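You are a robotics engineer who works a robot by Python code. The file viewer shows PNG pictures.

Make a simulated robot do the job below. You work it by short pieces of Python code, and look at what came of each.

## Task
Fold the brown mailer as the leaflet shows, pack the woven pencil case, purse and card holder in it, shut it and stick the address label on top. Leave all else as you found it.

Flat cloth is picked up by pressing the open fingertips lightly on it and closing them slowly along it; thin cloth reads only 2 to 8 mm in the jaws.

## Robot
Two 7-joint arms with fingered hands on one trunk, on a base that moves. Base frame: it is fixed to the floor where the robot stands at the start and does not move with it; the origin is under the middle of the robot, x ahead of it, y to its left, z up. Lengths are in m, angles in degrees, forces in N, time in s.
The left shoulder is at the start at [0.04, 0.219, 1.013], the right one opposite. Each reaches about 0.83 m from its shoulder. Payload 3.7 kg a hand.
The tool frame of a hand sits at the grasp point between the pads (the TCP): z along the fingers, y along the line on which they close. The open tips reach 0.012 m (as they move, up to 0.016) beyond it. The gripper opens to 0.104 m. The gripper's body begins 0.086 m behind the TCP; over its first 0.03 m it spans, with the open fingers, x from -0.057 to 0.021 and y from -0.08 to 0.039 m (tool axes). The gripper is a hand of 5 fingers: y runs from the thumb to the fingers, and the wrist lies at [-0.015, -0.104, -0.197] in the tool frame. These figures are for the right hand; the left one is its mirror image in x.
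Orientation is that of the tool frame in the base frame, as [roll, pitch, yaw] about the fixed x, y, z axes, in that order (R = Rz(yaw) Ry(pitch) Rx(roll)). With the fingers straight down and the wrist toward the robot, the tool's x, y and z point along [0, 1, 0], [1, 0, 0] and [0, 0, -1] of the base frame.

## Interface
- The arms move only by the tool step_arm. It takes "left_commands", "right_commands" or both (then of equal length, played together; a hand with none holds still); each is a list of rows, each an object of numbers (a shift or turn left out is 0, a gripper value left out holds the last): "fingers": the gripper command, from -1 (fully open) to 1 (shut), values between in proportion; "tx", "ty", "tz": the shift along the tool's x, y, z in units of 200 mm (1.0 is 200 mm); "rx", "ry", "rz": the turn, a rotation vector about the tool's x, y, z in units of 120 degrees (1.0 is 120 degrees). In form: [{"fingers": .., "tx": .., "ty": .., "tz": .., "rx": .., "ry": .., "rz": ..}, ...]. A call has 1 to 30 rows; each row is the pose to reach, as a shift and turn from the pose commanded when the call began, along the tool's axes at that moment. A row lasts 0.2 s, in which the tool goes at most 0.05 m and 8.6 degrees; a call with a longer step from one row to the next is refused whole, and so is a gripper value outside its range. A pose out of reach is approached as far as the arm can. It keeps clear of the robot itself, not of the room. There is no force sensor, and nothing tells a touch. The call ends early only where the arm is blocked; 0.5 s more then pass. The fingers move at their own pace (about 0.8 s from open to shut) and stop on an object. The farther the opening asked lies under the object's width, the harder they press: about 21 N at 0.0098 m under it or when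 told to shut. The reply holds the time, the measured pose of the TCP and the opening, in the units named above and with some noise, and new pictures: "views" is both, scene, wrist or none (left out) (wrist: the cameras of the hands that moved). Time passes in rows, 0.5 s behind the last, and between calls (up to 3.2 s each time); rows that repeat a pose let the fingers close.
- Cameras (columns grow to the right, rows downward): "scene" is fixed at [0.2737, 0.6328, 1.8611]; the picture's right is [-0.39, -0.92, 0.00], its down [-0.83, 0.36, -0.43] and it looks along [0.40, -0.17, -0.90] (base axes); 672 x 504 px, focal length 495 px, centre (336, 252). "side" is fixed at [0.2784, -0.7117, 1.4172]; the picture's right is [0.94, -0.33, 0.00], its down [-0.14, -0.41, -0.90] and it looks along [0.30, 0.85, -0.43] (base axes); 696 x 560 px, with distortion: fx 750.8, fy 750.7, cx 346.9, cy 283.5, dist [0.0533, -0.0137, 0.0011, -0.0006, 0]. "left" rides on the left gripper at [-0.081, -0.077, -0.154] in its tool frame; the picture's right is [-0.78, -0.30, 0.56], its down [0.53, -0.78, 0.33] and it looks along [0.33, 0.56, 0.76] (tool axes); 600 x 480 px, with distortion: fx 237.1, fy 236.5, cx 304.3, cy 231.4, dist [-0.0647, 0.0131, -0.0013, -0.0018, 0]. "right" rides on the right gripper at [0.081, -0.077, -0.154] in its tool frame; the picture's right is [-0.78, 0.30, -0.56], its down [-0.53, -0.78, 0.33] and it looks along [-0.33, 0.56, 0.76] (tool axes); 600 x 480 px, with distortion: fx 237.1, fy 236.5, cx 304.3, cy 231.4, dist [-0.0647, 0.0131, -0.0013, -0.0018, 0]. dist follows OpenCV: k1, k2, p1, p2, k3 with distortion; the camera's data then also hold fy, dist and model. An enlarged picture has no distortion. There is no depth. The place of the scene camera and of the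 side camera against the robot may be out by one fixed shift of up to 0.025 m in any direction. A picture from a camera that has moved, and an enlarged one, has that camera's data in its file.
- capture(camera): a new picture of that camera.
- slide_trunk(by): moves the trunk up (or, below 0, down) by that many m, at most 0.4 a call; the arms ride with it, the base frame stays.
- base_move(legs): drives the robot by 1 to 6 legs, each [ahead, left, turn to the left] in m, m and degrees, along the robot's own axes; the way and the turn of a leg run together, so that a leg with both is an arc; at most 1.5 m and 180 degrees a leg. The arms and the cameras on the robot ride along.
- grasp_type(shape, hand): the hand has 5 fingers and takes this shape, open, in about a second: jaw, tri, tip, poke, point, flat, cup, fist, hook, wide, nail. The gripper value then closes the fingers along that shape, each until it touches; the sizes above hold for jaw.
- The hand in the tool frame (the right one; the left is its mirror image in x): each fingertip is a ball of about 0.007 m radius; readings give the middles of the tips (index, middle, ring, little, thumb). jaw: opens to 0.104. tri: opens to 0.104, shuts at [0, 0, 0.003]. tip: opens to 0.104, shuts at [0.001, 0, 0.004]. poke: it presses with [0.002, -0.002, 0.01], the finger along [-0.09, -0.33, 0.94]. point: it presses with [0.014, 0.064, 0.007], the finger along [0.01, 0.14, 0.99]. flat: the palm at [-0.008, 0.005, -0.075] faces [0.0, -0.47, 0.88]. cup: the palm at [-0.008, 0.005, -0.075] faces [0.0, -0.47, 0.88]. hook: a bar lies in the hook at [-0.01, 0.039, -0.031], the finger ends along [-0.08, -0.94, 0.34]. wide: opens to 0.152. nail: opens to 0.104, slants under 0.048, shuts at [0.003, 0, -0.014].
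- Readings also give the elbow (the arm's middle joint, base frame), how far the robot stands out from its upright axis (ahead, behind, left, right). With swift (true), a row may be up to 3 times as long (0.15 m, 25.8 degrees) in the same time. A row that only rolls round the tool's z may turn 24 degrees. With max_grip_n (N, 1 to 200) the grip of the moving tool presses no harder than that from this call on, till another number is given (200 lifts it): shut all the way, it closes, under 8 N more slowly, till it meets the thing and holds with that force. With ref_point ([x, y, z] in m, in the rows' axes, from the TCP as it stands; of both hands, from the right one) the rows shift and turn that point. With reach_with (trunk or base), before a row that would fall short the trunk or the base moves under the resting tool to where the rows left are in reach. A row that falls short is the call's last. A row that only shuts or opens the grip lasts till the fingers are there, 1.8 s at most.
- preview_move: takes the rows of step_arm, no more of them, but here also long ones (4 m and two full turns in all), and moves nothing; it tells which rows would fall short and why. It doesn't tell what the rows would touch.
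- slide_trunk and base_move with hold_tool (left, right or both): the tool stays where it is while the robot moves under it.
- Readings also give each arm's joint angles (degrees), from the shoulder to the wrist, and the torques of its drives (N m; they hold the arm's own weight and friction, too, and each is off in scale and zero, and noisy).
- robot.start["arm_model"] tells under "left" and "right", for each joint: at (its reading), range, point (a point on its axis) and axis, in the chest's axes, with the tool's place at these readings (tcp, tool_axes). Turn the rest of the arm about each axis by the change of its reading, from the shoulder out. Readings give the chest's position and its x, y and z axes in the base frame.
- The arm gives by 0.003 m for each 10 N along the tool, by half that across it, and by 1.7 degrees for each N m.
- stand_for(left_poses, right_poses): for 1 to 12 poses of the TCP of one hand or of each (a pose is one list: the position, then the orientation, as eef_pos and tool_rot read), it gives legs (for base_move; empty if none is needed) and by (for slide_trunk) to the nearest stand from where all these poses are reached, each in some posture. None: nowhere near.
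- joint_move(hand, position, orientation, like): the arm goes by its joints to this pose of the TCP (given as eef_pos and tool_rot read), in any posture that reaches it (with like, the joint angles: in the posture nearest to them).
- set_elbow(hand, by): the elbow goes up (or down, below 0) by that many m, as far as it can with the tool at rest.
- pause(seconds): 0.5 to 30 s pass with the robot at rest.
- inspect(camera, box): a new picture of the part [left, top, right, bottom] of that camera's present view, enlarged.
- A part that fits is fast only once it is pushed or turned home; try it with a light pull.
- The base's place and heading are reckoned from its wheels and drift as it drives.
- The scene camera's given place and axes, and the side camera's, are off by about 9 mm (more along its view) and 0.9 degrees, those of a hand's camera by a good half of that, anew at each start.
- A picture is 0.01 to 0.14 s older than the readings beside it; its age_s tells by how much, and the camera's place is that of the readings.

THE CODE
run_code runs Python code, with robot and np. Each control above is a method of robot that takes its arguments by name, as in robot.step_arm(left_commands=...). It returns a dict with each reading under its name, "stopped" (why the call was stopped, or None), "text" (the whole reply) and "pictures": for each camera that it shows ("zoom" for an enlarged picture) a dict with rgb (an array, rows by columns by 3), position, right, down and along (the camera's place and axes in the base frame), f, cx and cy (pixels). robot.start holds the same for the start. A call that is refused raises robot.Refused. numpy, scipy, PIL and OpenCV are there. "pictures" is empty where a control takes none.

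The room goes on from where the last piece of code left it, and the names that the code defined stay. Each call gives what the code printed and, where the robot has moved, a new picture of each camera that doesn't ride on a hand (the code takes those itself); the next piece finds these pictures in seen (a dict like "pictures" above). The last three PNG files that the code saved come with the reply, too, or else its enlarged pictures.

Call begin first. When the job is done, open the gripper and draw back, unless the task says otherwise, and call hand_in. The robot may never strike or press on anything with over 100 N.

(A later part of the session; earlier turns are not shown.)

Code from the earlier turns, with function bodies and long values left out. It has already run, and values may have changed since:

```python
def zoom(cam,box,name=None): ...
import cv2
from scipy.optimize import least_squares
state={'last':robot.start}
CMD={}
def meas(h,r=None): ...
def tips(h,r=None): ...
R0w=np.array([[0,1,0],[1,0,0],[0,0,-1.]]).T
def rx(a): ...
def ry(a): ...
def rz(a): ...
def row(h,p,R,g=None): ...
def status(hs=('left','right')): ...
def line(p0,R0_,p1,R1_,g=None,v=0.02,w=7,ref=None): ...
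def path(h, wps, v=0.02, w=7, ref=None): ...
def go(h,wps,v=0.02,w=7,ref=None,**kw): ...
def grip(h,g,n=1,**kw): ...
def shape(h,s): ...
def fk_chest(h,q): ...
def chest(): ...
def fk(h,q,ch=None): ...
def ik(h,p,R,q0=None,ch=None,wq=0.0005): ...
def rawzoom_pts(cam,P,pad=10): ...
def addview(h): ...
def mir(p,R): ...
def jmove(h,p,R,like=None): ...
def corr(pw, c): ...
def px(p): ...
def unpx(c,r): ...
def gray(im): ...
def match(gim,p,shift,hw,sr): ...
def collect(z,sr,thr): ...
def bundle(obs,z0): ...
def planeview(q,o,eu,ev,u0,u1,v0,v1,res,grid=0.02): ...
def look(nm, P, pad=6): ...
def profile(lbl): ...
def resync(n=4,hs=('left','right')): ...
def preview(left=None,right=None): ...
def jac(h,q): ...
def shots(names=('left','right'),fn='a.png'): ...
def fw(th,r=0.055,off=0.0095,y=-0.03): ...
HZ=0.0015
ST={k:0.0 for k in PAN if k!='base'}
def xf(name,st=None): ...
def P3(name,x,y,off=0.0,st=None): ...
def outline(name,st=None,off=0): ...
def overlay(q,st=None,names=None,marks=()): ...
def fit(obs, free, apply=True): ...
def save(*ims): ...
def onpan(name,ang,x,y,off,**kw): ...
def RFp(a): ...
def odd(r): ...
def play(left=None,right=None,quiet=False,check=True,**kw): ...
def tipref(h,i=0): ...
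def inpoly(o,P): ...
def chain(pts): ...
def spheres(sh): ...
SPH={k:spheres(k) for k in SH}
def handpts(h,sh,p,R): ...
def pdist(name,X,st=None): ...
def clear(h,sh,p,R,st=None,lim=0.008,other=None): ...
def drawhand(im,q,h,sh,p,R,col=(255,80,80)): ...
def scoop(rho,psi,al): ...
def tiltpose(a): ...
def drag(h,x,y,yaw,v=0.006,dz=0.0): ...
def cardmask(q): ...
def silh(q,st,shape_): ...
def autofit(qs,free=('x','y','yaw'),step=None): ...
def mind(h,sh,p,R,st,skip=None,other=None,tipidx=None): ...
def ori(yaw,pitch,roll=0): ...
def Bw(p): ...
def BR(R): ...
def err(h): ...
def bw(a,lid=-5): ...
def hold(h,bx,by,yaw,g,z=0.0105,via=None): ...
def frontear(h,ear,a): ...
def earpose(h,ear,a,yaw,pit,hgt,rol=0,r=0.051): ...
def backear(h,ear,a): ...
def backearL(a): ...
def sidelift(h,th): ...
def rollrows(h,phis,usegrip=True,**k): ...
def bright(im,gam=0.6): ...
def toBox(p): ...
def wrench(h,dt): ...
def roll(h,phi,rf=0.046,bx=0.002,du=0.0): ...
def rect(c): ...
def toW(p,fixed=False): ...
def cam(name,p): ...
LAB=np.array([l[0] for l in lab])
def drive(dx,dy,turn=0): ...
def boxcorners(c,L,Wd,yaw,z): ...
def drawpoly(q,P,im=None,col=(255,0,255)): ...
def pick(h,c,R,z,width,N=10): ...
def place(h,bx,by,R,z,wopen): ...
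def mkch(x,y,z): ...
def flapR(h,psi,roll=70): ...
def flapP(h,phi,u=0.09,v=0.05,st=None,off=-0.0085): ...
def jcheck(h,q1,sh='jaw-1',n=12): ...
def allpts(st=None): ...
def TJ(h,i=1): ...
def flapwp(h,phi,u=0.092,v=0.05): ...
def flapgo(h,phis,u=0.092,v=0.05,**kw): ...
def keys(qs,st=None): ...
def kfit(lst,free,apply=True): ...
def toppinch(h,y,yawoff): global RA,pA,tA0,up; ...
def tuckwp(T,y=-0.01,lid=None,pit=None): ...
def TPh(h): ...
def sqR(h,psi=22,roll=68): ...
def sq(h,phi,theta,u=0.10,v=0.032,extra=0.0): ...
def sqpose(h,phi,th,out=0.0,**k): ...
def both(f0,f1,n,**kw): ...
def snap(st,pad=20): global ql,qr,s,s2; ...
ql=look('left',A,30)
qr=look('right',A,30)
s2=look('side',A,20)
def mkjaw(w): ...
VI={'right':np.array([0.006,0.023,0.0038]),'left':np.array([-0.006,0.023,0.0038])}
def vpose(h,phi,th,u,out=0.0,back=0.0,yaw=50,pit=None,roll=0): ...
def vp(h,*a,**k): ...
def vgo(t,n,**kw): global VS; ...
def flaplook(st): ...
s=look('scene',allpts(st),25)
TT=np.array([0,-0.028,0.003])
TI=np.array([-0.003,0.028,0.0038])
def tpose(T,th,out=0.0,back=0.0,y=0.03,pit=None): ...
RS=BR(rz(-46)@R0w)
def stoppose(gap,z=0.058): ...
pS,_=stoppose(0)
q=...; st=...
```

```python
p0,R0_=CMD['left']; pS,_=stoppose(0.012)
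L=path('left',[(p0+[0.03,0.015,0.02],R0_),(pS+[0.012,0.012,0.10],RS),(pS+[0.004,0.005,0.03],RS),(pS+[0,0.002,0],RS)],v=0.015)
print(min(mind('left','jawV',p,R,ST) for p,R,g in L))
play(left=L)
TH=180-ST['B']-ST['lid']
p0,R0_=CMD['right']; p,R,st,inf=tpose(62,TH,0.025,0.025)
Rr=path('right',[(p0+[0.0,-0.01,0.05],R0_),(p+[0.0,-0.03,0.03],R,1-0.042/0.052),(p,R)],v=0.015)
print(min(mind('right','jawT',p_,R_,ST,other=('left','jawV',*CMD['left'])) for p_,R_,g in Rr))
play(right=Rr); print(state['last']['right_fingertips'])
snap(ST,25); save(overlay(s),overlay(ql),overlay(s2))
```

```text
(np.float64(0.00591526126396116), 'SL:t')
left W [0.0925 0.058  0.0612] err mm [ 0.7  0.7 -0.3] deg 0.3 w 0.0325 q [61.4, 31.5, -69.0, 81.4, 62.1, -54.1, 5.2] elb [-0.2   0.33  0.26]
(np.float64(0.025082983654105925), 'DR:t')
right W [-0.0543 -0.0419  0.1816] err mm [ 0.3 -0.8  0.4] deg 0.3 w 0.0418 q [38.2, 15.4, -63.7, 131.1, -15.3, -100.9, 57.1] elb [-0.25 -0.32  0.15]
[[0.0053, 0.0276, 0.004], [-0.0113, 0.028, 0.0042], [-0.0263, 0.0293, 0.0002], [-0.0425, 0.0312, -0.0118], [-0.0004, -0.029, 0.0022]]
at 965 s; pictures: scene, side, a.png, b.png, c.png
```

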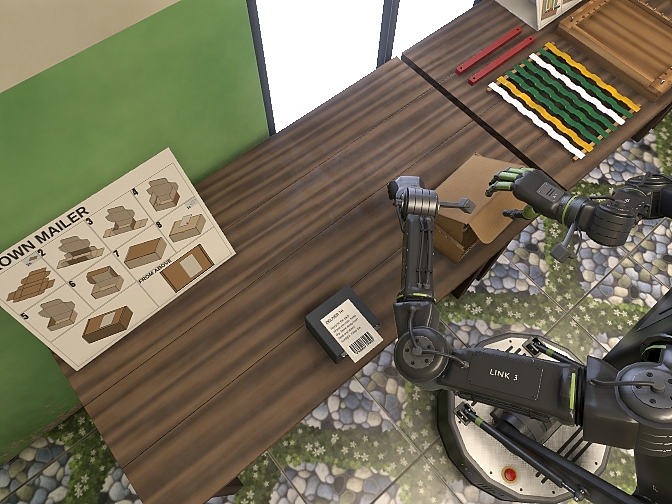

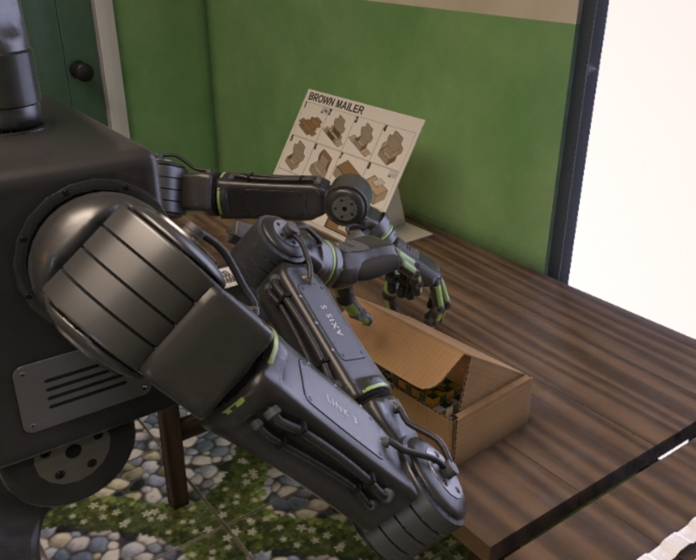

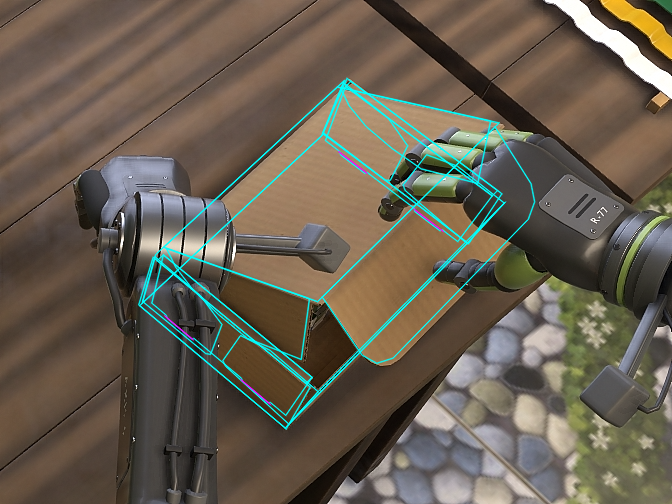

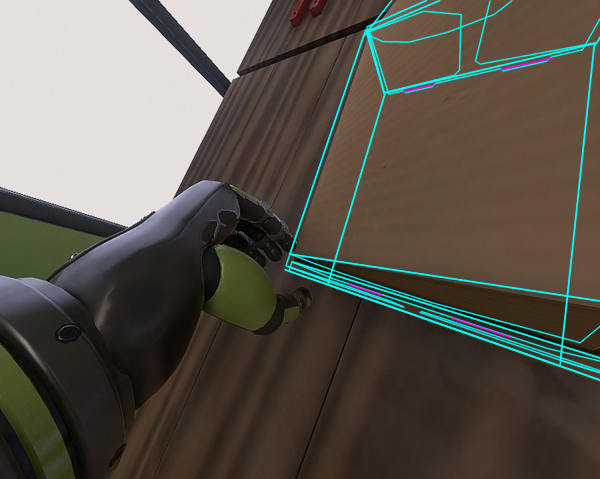

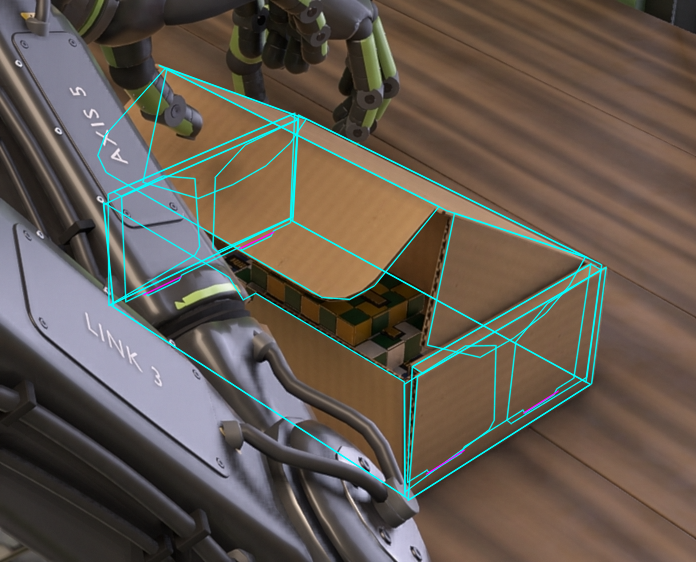

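```python
ST['B']=90.5; ST['lid']=180-90.5-31.5; TH=31.5
pS,_=stoppose(0.0)
go('left',[(pS+[0,0.002,0],RS)],v=0.004)
TS=np.array([62,TH,0.025,0.025])
def tgo(t,n,**kw):
    global TS
    t=np.array(t,float); Rr=[tpose(*(TS+(t-TS)*k))[:2]+(None,) for k in np.linspace(0,1,n+1)[1:]]
    play(right=Rr,**kw); TS=t
    if not kw.get('quiet'): print(state['last']['right_fingertips'][0],state['last']['right_fingertips'][4]); status(['left'])
tgo([62,TH,0.002,0.004],5,quiet=True)
tgo([91,TH-0.5,0.0,0.001],10)
st=dict(ST,T=89)
def tlook(st):
    global s2,s,qr
    P=np.array([Bw([-0.11,-0.116,0.05]),Bw([-0.11,-0.04,0.06]),Bw([-0.03,-0.116,0.16]),Bw([-0.04,-0.04,0.16]),Bw([0.0,-0.116,0.06])])
    s2=look('side',P,8); s=look('scene',allpts(st),20); qr=look('right',allpts(st),10)
    save(overlay(s2,st,['F','T','lid']),overlay(s,st,['F','T','lid','B','base']),bright(qr['rgb']))
tlook(st)
```

```text
left W [0.0781 0.0583 0.0626] err mm [-0.4  2.2  0.7] deg 0.3 w 0.0325 q [60.4, 33.0, -69.0, 85.2, 60.3, -54.6, 7.8] elb [-0.21  0.34  0.26]
right W [-0.0388 -0.0399  0.1385] err mm [-0.5 -0.3  0.1] deg 0.1 w 0.043 q [35.0, 18.3, -66.5, 125.1, -19.3, -91.4, 61.8] elb [-0.27 -0.34  0.15]
[0.0048, 0.0283, 0.0028] [-0.001, -0.0291, 0.003]
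left W [0.0784 0.0578 0.0628] err mm [-0.   1.7  0.9] deg 0.3 w 0.0321 q [60.4, 32.8, -69.1, 85.1, 60.2, -54.6, 7.9] elb [-0.2   0.34  0.26]
at 971 s; pictures: scene, side, a.png, b.png, c.png
```

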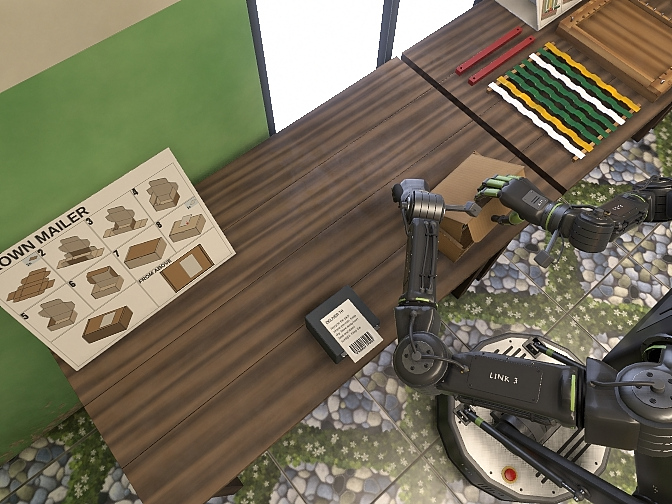

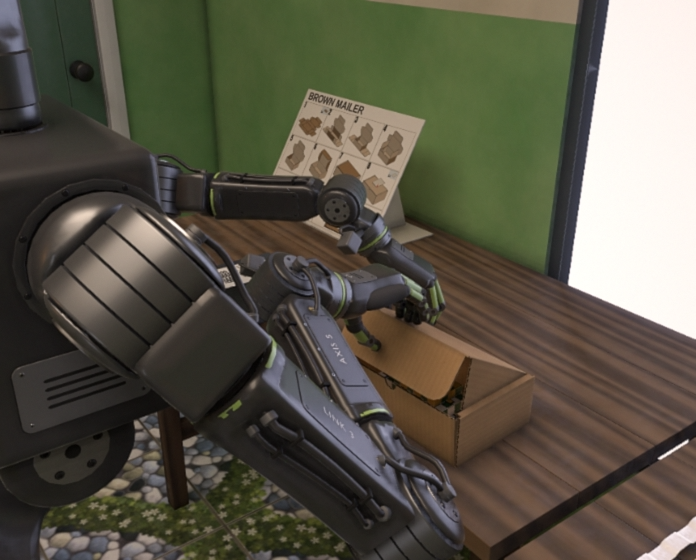

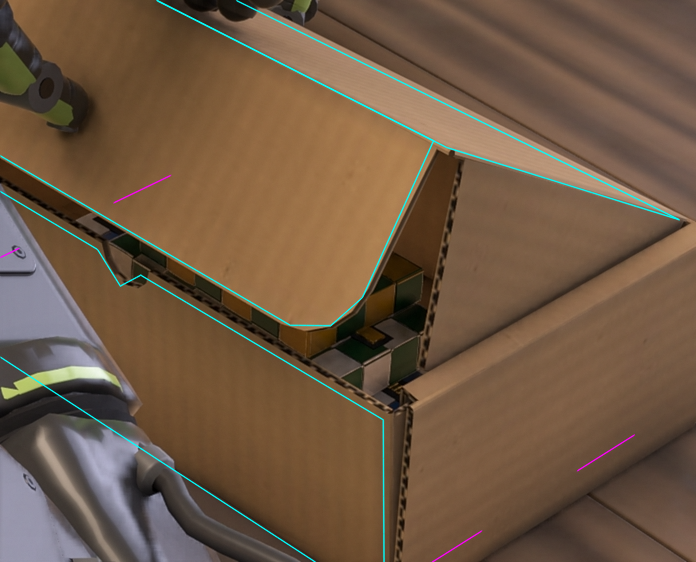

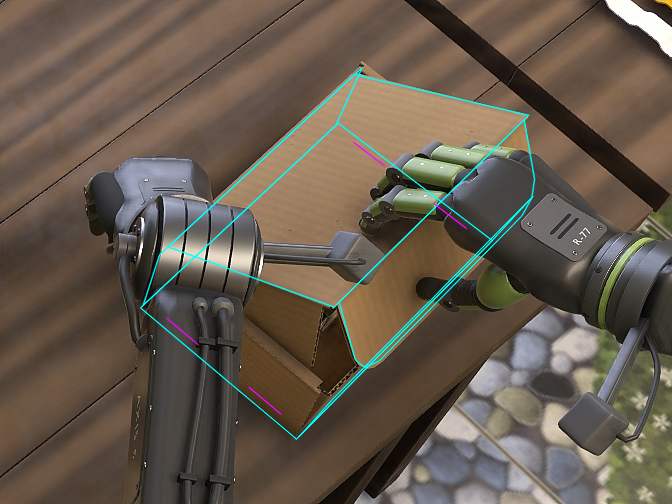

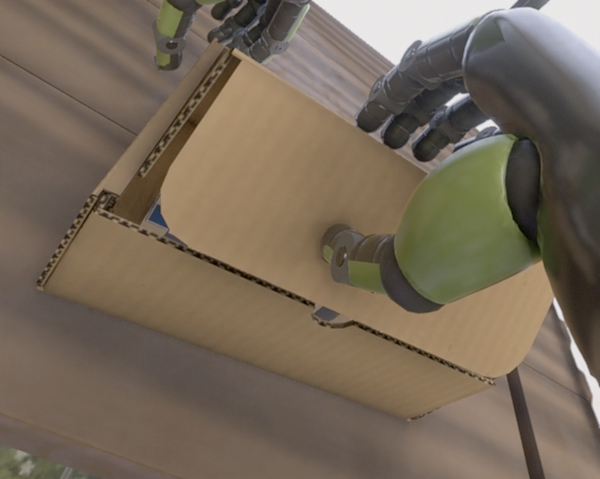

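```python
ST['T']=88
kfit([(s2,{4:(394,412),10:(290,325),8:(450,150)}),(qr,{5:(97,209),4:(494,382),2:(38,289),0:(409,420),9:(228,48),11:(172,236)}),(s,{2:(297,434),3:(143,305),9:(336,305)})],['x','y','yaw','F','B','lid','T'])
def tipgap(st=None):
    st=st or ST; a=toBox(P3('T',0.363,0,-0.0015,st)); b=toBox(P3('F',-0.1475,0,0.0015,st)); return np.round(a,4),np.round(b,4),round(180-st['B']-st['lid'],1)
print(tipgap())
save(overlay(s2,None,['F','T','lid']),overlay(qr,None,['F','T','lid']))
```

```text
{'x': 0.0213, 'y': -0.0646, 'yaw': 4.8683, 'F': 86.8601, 'B': 91.0885, 'lid': 57.722, 'T': 88.3179} res [ 1.1 -1.1  1.9  0.3 -3.3  0.1 -4.7 -1.9 -1.8  0.8 -5.9 -1.2  1.   2.2
  2.9  2.8 11.2  5.4 -4.5  1.3 -5.6 -1.6 -5.   0.9]
(array([-0.0902, -0.    ,  0.0944]), array([-0.0765, -0.    ,  0.075 ]), np.float64(31.2))
at 971 s; pictures: a.png, b.png
```

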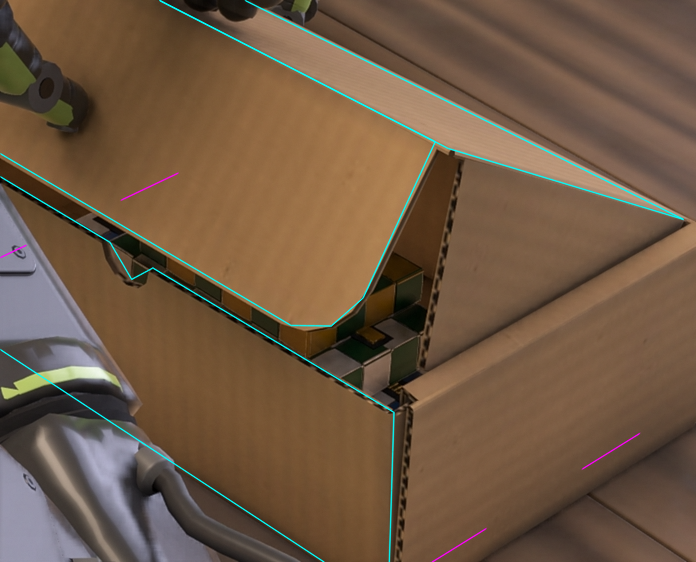

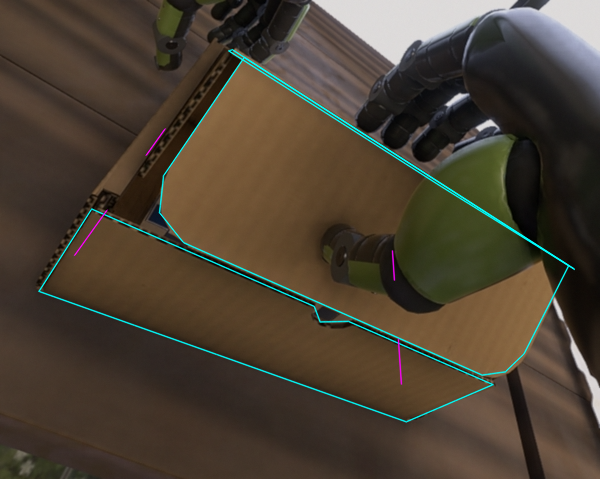

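```python
for T in(100,103,106):
    print(T,[ (th,np.round(tipgap(dict(ST,T=T,lid=180-ST['B']-th))[0][[0,2]],4).tolist()) for th in(30,28,26,24)])
def retarget():
    # find nominal T matching present commanded pose in the refitted model
    p=CMD['right'][0]; f=lambda a: tpose(a[0],a[1],0,0)[0]-p
    return least_squares(f,[90,30]).x
a=retarget(); print(a); TS=np.array([a[0],a[1],0,0])
tgo([105,30,-0.001,0.0],7,quiet=True)
tgo([105,28.3,-0.001,0.0],3)
st=dict(ST,T=104,lid=180-ST['B']-28.8); print(tipgap(st)); tlook(st)
save(overlay(s2,st,['F','T','lid']),overlay(qr,st,['F','T','lid']),s2['rgb'])
```

```text
100 [(30, [-0.078, 0.0847]), (28, [-0.0782, 0.0794]), (26, [-0.0782, 0.0741]), (24, [-0.078, 0.0689])]
103 [(30, [-0.0746, 0.0834]), (28, [-0.0748, 0.0783]), (26, [-0.0747, 0.0732]), (24, [-0.0745, 0.068])]
106 [(30, [-0.0711, 0.0824]), (28, [-0.0713, 0.0774]), (26, [-0.0712, 0.0724]), (24, [-0.071, 0.0673])]
[88.4069 30.9791]
right W [-0.0312 -0.0397  0.1269] err mm [-1.  -0.8  0.6] deg 0.4 w 0.0412 q [33.4, 19.5, -67.8, 122.9, -23.7, -87.0, 64.4] elb [-0.27 -0.34  0.14]
[0.0047, 0.0285, 0.0041] [-0.0004, -0.0281, 0.0037]
left W [0.0787 0.0566 0.0618] err mm [ 0.3  0.5 -0.1] deg 0.3 w 0.033 q [60.4, 32.8, -69.1, 85.0, 60.1, -54.6, 8.0] elb [-0.2   0.34  0.26]
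(array([-0.0736,  0.    ,  0.08  ]), array([-0.0765, -0.    ,  0.075 ]), np.float64(28.8))
at 974 s; pictures: scene, side, a.png, b.png, c.png
```

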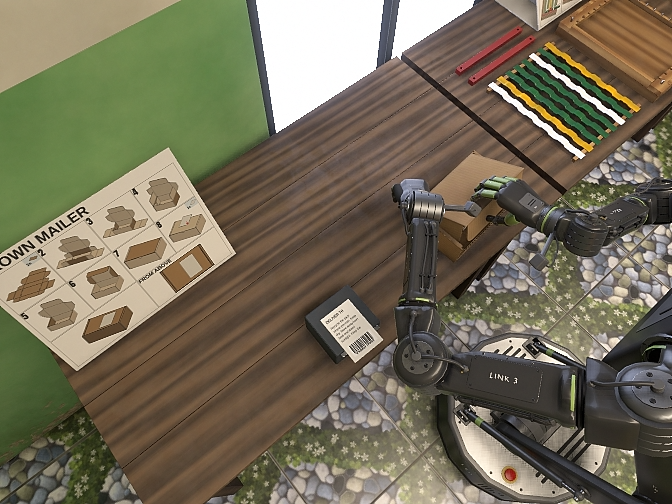

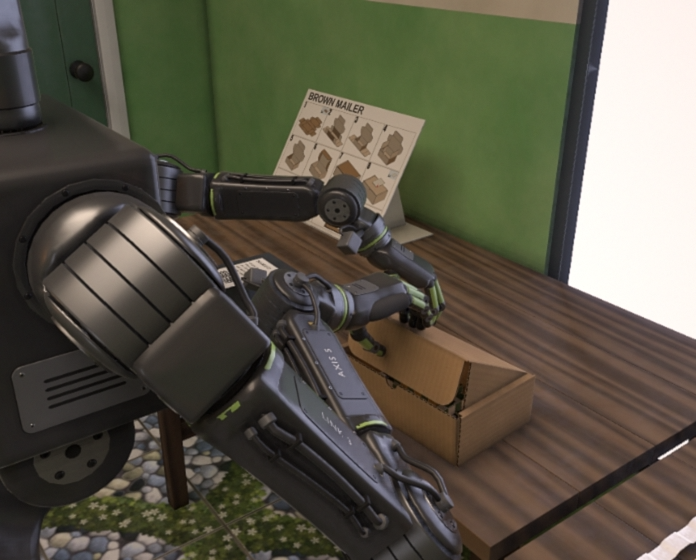

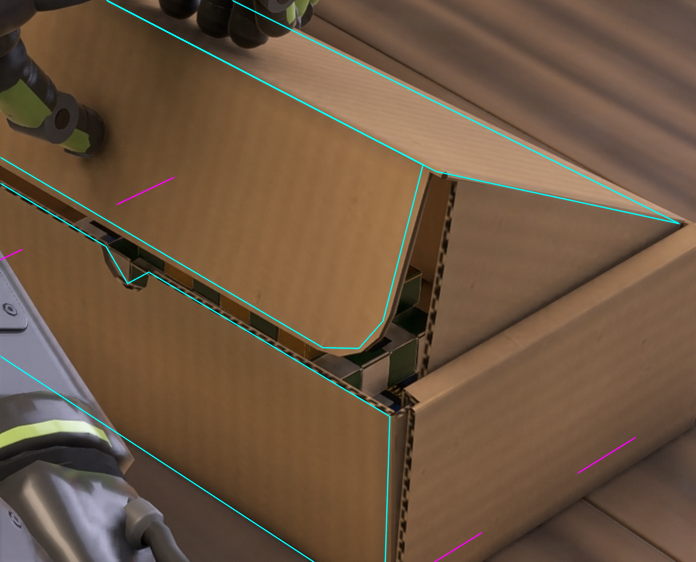

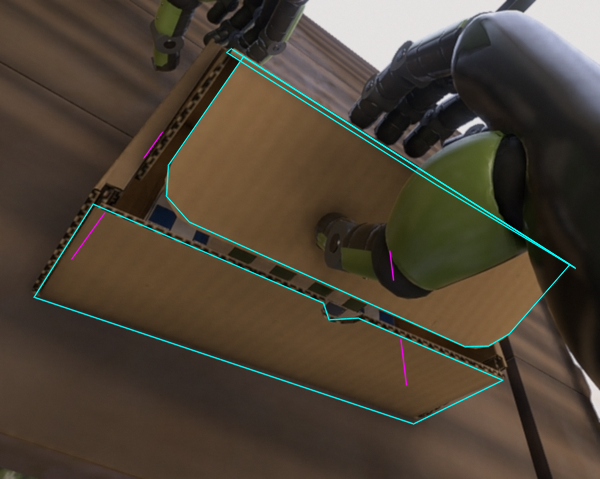

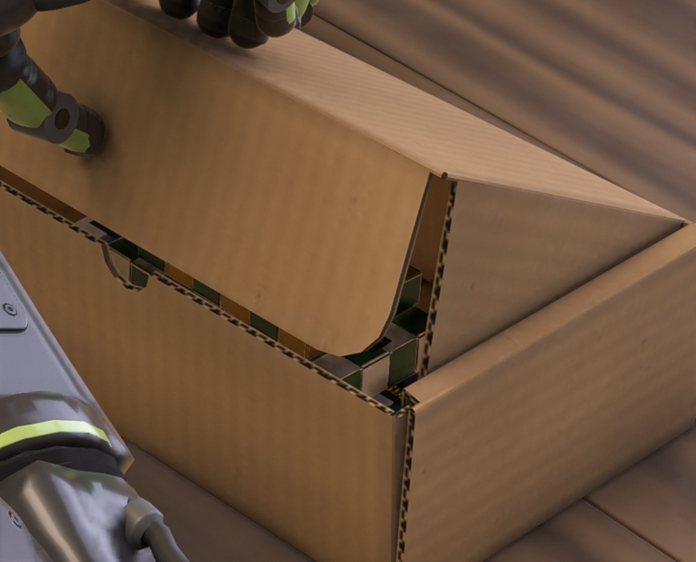

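```python
tgo([104,25,-0.001,0.0],4,quiet=True)
tgo([100,20.5,-0.001,0.0],5)
st=dict(ST,T=100,lid=180-ST['B']-21); tlook(st)
save(s2['rgb'],qr['rgb'])
```

```text
right W [-0.0395 -0.0411  0.1102] err mm [-0.5 -1.5 -0.4] deg 0.3 w 0.0414 q [29.7, 21.6, -73.5, 121.3, -37.8, -82.5, 71.4] elb [-0.29 -0.35  0.13]
[0.0047, 0.0285, 0.0041] [-0.0002, -0.0279, 0.0028]
left W [0.0791 0.0571 0.061 ] err mm [ 0.6  0.9 -0.9] deg 0.3 w 0.0332 q [60.5, 32.9, -69.0, 85.2, 60.3, -54.7, 7.9] elb [-0.2   0.34  0.26]
at 977 s; pictures: scene, side, c.png, a.png, b.png
```

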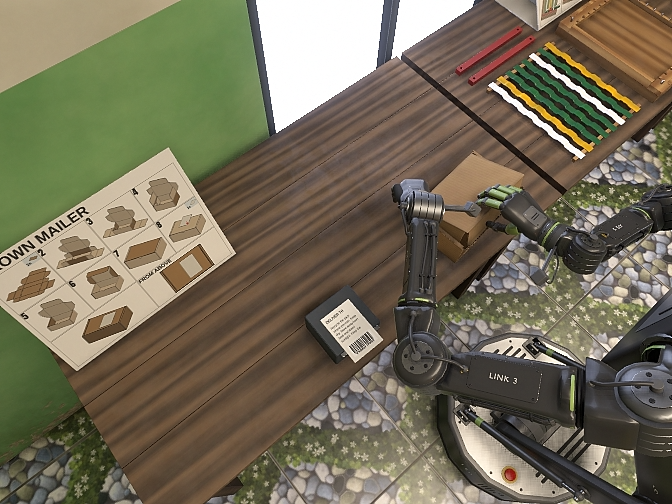

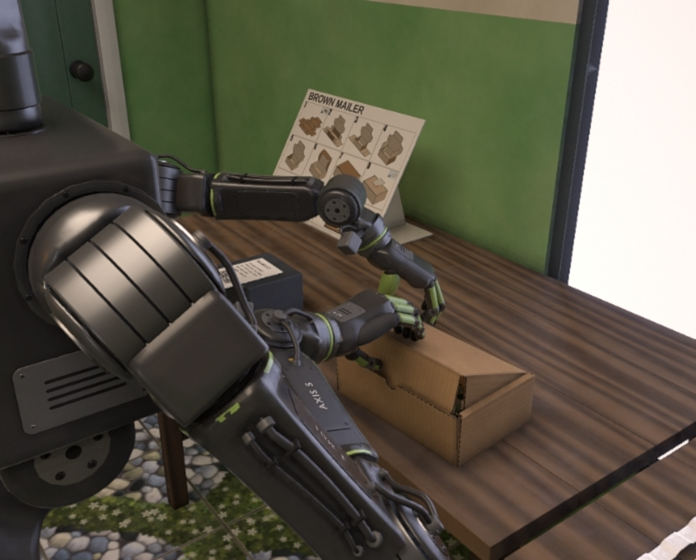

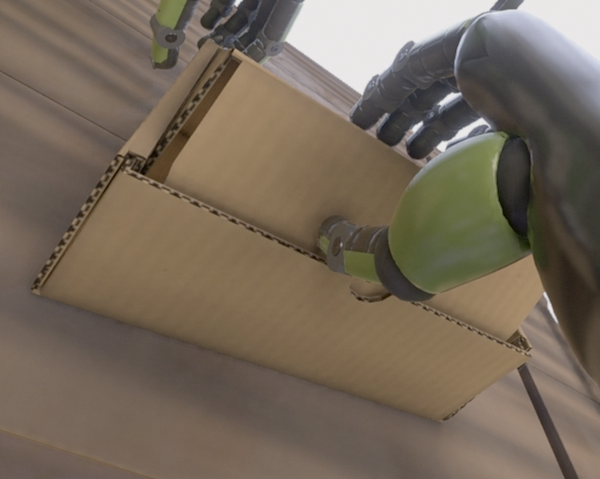

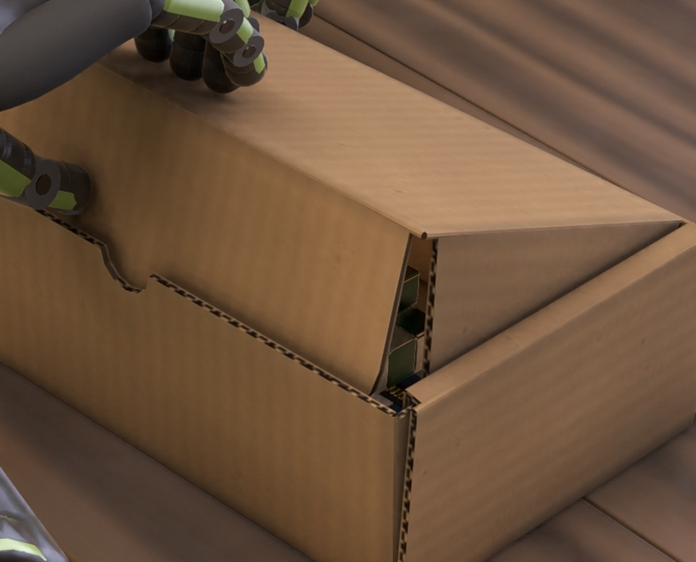

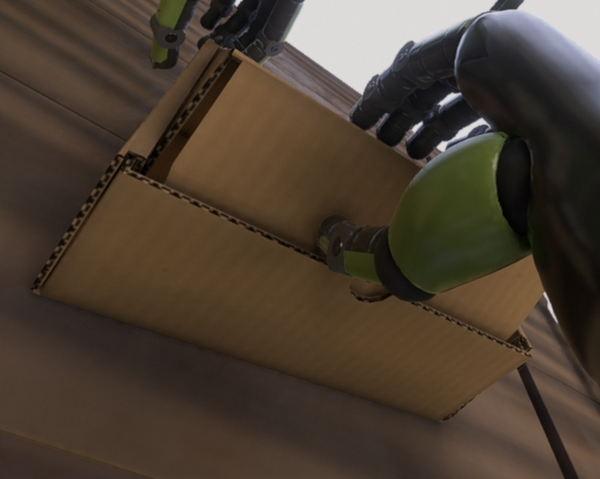

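```python
def lpose(th,u=0.128,y=0.02,pit=28,back=0.0):
    st=dict(ST); st['lid']=180-st['B']-th; R=BR(ori(0,pit))
    return P3('lid',0.149+u,y,-0.0085-back,st),R
go('right',[lpose(20.5,0.131,0.027,37),lpose(20,0.131,0.027,28)],v=0.004,w=4,ref=TI,quiet=True)
tB0=np.array(state['last']['right_joint torques'])
for ths in([17,14,11,8],[6,4,2],[0.5,-1]):
    go('right',[lpose(t,0.13,0.027) for t in ths],v=0.004,ref=TI)
    print(state['last']['right_fingertips'][0],np.round(tips('right')[:3,2],4))
st=dict(ST,T=90,lid=180-ST['B']-0); s2=look('side',allpts(st),15); s=look('scene',allpts(st),20); qr=look('right',allpts(st),10)
save(s2['rgb'],s['rgb'],qr['rgb'])
```

```text
right W [-0.0617 -0.0418  0.0942] err mm [ 0.7 -0.2  1. ] deg 0.2 w 0.0426 q [29.1, 20.2, -70.1, 124.1, -25.7, -88.5, 65.6] elb [-0.3  -0.35  0.13]
[0.006, 0.0285, 0.0043] [0.1038 0.1036 0.1078]
right W [-0.0657 -0.0417  0.0797] err mm [-1.3  0.1 -0.1] deg 0.1 w 0.0426 q [27.6, 20.7, -71.0, 122.7, -27.5, -86.6, 67.2] elb [-0.3  -0.35  0.13]
[0.006, 0.0285, 0.0043] [0.0893 0.0891 0.0933]
right W [-0.0636 -0.0426  0.0732] err mm [ 1.3 -0.8  0.2] deg 0.1 w 0.0422 q [28.0, 21.2, -72.0, 122.0, -27.7, -86.2, 68.6] elb [-0.3  -0.35  0.13]
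[0.006, 0.0285, 0.0043] [0.0828 0.0825 0.0867]
at 983 s; pictures: scene, side, a.png, b.png, c.png
```

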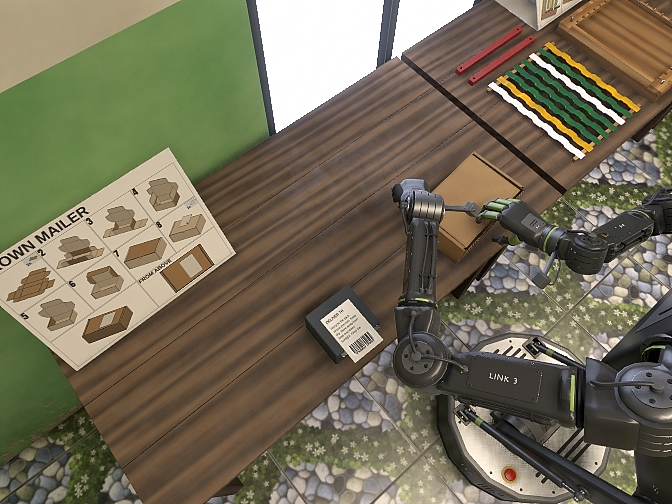

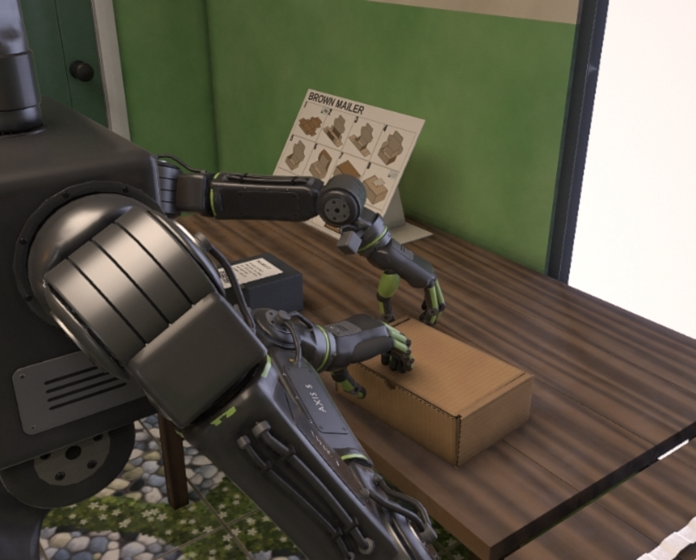

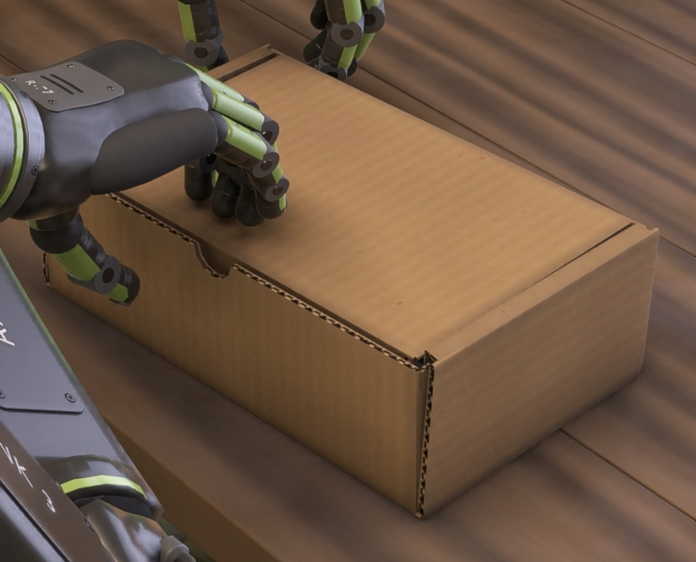

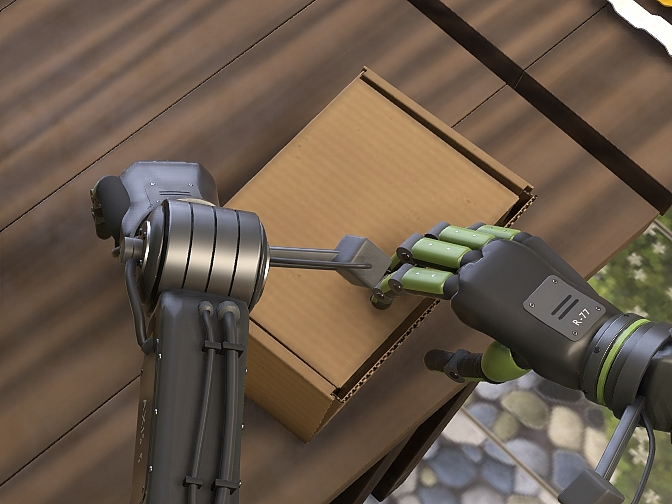

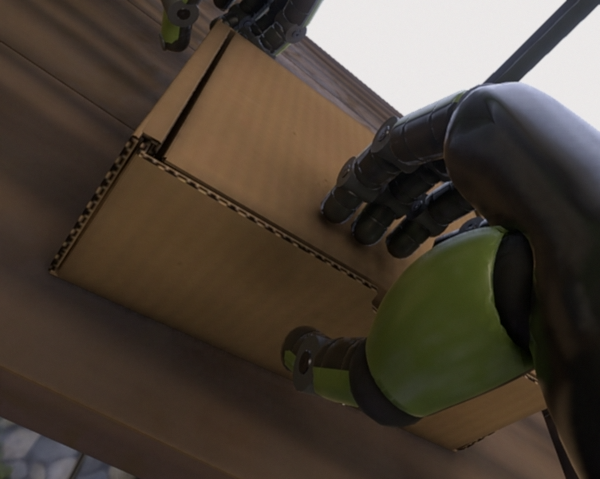

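```python
go('right',[lpose(0,0.13,0.027,back=0.012)],v=0.003,ref=TI,quiet=True)
p0,R0_=CMD['right']
go('right',[(p0+[0,0,0.07],R0_)],v=0.012)
p0,R0_=CMD['left']
go('left',[(p0+[0.012,0.008,0.0],R0_,None,0.005),(p0+[0.015,0.02,0.08],R0_),(p0+[-0.03,0.12,0.14],R0_)],v=0.015)
ST.update(T=90,lid=180-ST['B'])
s2a=look('side',allpts(),15)
robot.pause(seconds=8)
s2=look('side',allpts(),15); s=look('scene',allpts(),20)
save(s2a['rgb'],s2['rgb'],s['rgb'])
```

```text
right W [-0.065  -0.042   0.1568] err mm [-0.2 -0.2 -0.4] deg 0.0 w 0.0422 q [34.3, 16.8, -66.2, 131.1, -19.9, -98.6, 58.9] elb [-0.27 -0.33  0.14]
left W [0.0483 0.178  0.2036] err mm [-0.1  1.9  1.7] deg 0.3 w 0.032 q [70.1, 52.9, -60.6, 97.8, 79.8, -67.3, -0.6] elb [-0.25  0.43  0.33]
at 998 s; pictures: scene, side, a.png, b.png, c.png
```

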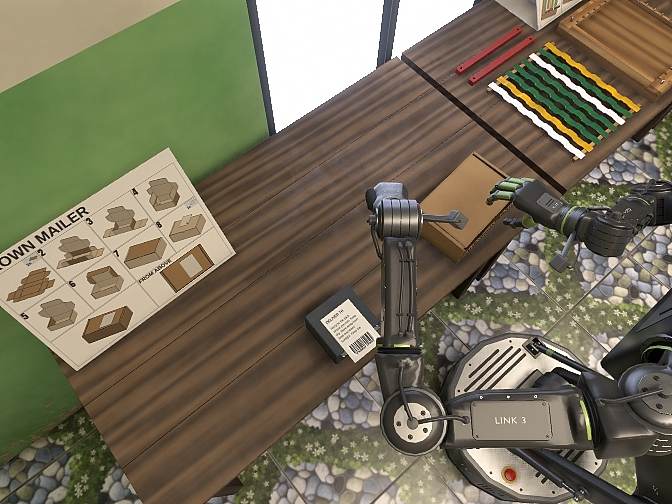

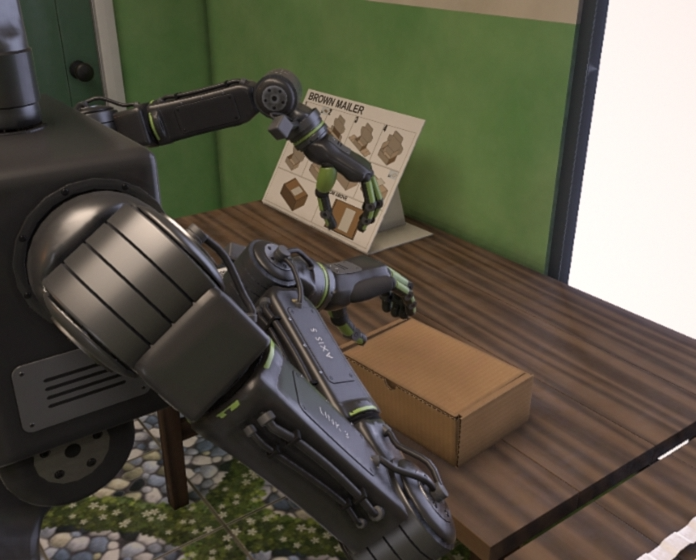

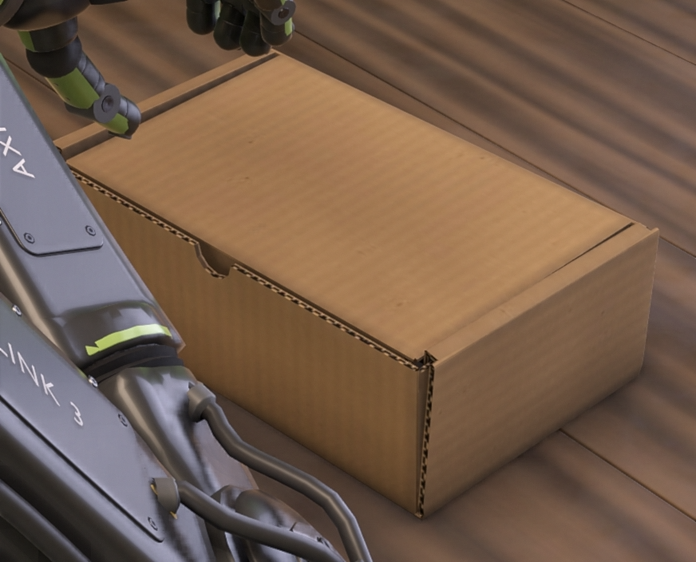

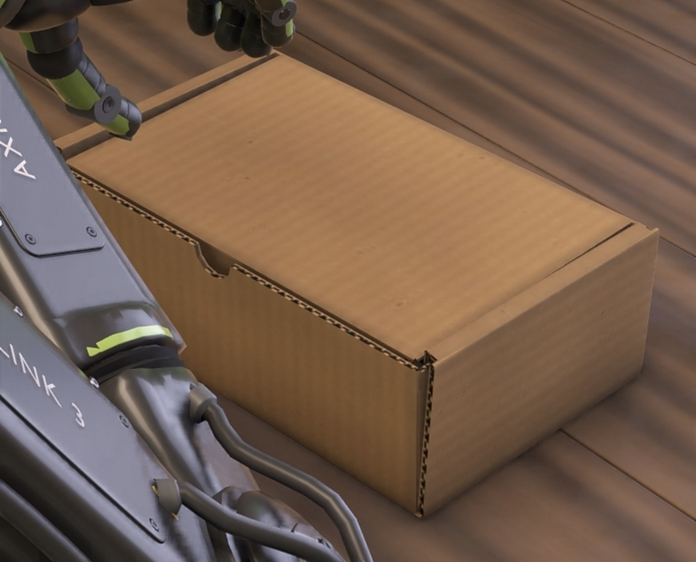

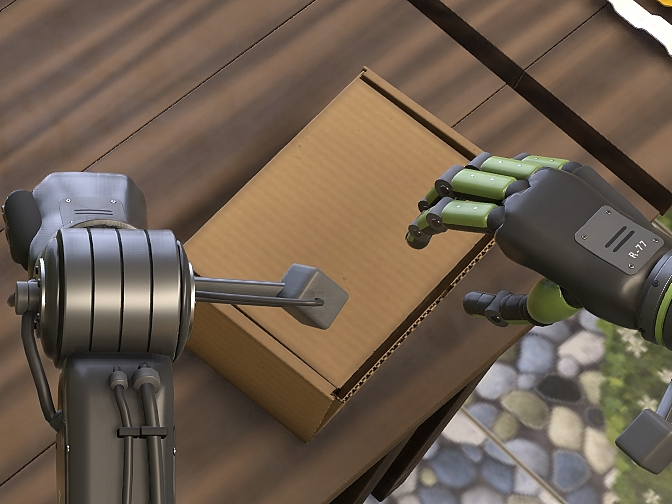

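```python
go('right',[([0.0,-0.27,0.2],ori(15,20))],v=0.025)
print(LAB)
for pit in(55,70,85):
    for p in([-0.092,0.354,0.075],[-0.16,0.354,0.1],[-0.025,-0.067,0.095]):
        q,e,a=ik('left',np.array(p),ori(0,pit),[20,50,-60,110,-20,-50,70]); print(pit,p,np.round(q),round(e,4),np.round(fk('left',q)[2][3],2),clear('left','jaw1',np.array(p),ori(0,pit),None,0.01))
z1=zoom('scene',[150,235,222,300]); z2=zoom('scene',[162,195,215,248]); z3=zoom('scene',[78,298,138,350])
save(z1['rgb'],z2['rgb'],z3['rgb'])
```

```text
right W [-0.0015 -0.2718  0.2   ] err mm [-1.5 -1.8 -0. ] deg 0.3 w 0.0422 q [34.3, 65.0, -34.4, 128.9, 39.6, -58.7, 42.3] elb [-0.35 -0.54  0.28]
[[ 0.0107  0.391   0.0748]
 [ 0.0094  0.3154  0.0753]
 [-0.104   0.3169  0.0749]
 [-0.1028  0.393   0.0754]]
55 [-0.092, 0.354, 0.075] [  7.  83. -71. 113. -80. -68. 148.] 0.0 [-0.43  0.49  0.34] {'disp:i': -8, 'disp:l': 2, 'disp:m': -8, 'disp:r': -7, 'disp:t': -8}
55 [-0.16, 0.354, 0.1] [  2.  92. -79. 122. -84. -80. 149.] 0.0 [-0.44  0.5   0.38] {}
55 [-0.025, -0.067, 0.095] [ 20.  12. -72. 104. -67. -74.  82.] 0.0 [-0.33  0.23  0.1 ] {'T:t': 7, 'lid:t': 3}
70 [-0.092, 0.354, 0.075] [  8.  74. -74. 101. -91. -82. 153.] 0.0 [-0.43  0.48  0.29] {'disp:i': -7, 'disp:l': 0, 'disp:m': -8, 'disp:r': -6, 'disp:t': -8}
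70 [-0.16, 0.354, 0.1] [  1.  82. -78. 111. -94. -93. 151.] 0.0 [-0.44  0.49  0.33] {}
70 [-0.025, -0.067, 0.095] [ 24.  12. -80.  93. -83. -79.  98.] 0.0 [-0.32  0.23  0.11] {'F:t': 3, 'T:t': 0, 'lid:t': 0}
85 [-0.092, 0.354, 0.075] [ 12.  65. -79.  87. -98. -97. 158.] 0.0 [-0.41  0.46  0.24] {'disp:i': -6, 'disp:l': -1, 'disp:m': -7, 'disp:r': -6, 'disp:t': -8}
85 [-0.16, 0.354, 0.1] [   3.   72.  -79.   98. -101. -105.  154.] 0.0 [-0.44  0.48  0.28] {}
85 [-0.025, -0.067, 0.095] [ 29.   9. -89.  78. -93. -90. 111.] 0.0 [-0.3   0.21  0.12] {'F:t': -4, 'T:t': -7, 'lid:t': -7}
at 1001 s; pictures: scene, side, a.png, b.png, c.png
```

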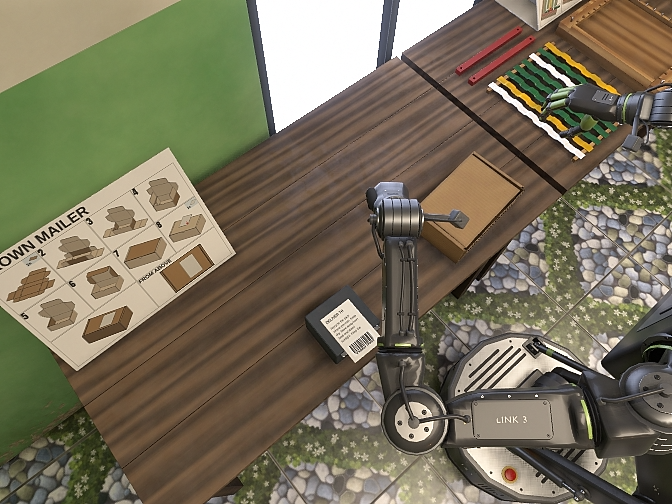

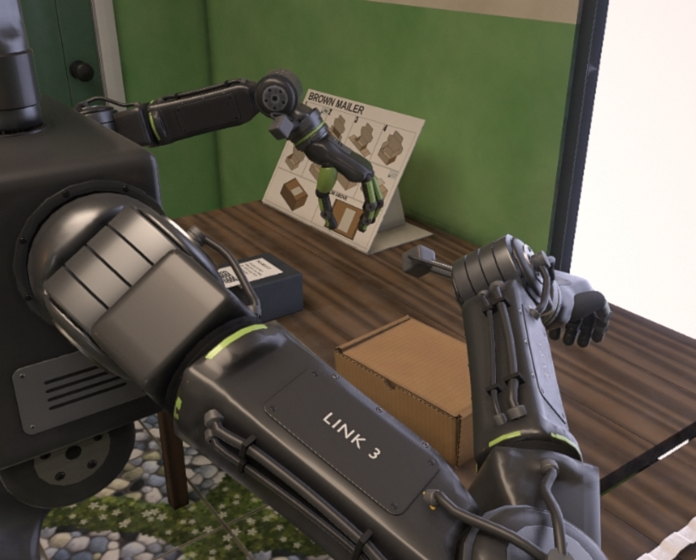

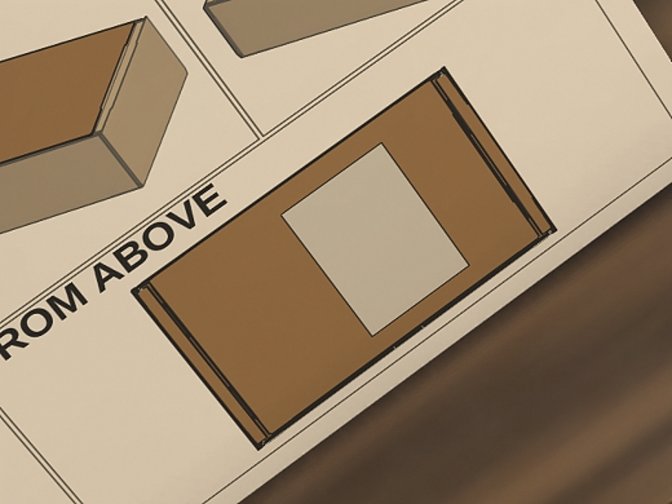

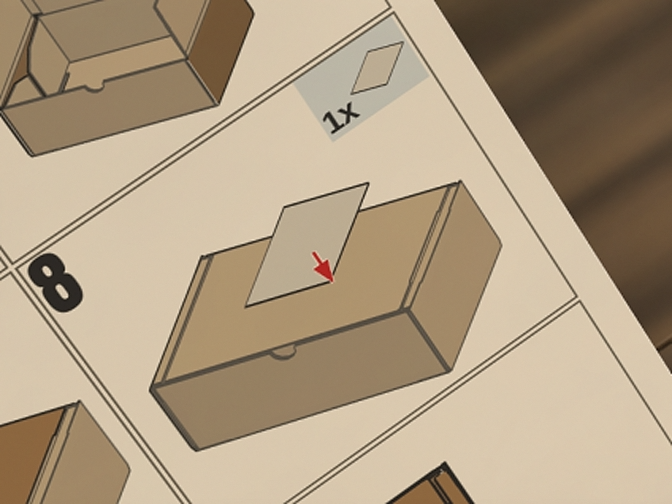

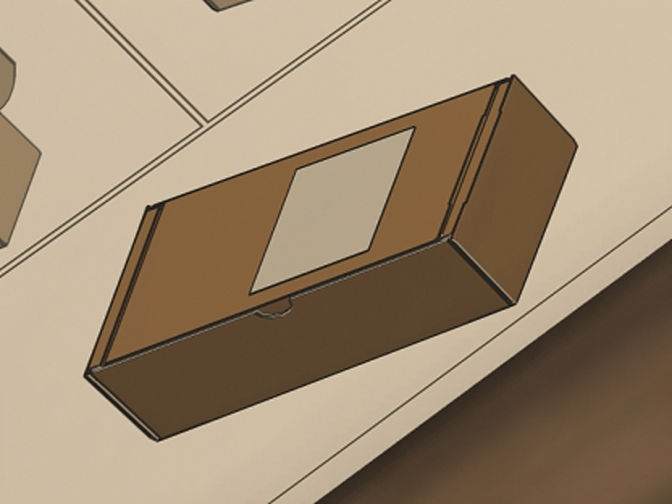

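```python
dst=np.float32([[0.0755,0.1175],[0.0755,-0.1175],[-0.0755,-0.1175],[-0.0755,0.1175]])
for src,lab_ in (([[131,290],[445,68],[557,230],[259,449]],[[281,215],[382,143],[470,265],[372,336]]),([[146,207],[514,75],[451,238],[85,375]],[[296,170],[416,126],[370,249],[249,295]])):
    H=cv2.getPerspectiveTransform(np.float32(src),dst); L_=cv2.perspectiveTransform(np.float32([lab_]),H)[0]; print(np.round(L_,4).tolist(),L_.mean(0))
# view the dispenser with the left hand camera
Rv=ori(0,45); pv_=np.array([-0.13,0.354,0.17])
rows=path('left',[([-0.05,0.30,0.22],ori(-15,20),1-0.04/0.052),(pv_,Rv)],v=0.025)
print(robot.preview_move(left_commands=[row('left',*x) for x in rows])['text'][:300])
```

```text
[[0.057100001722574234, 0.018699999898672104], [0.05719999969005585, -0.05790000036358833], [-0.05719999969005585, -0.05810000002384186], [-0.056699998676776886, 0.01889999955892563]] [ 0.0001 -0.0196]
[[0.057999998331069946, 0.01940000057220459], [0.058800000697374344, -0.0575999990105629], [-0.05460000038146973, -0.05820000171661377], [-0.05559999868273735, 0.019700000062584877]] [ 0.0017 -0.0192]
every row is in reach
left fingertips at the last pose, as now bent (base frame): [[0.454, 0.465, 0.962], [0.449, 0.481, 0.962], [0.442, 0.496, 0.965], [0.431, 0.51, 0.976], [0.419, 0.461, 0.93]]
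at 1001 s; pictures: scene, side
```

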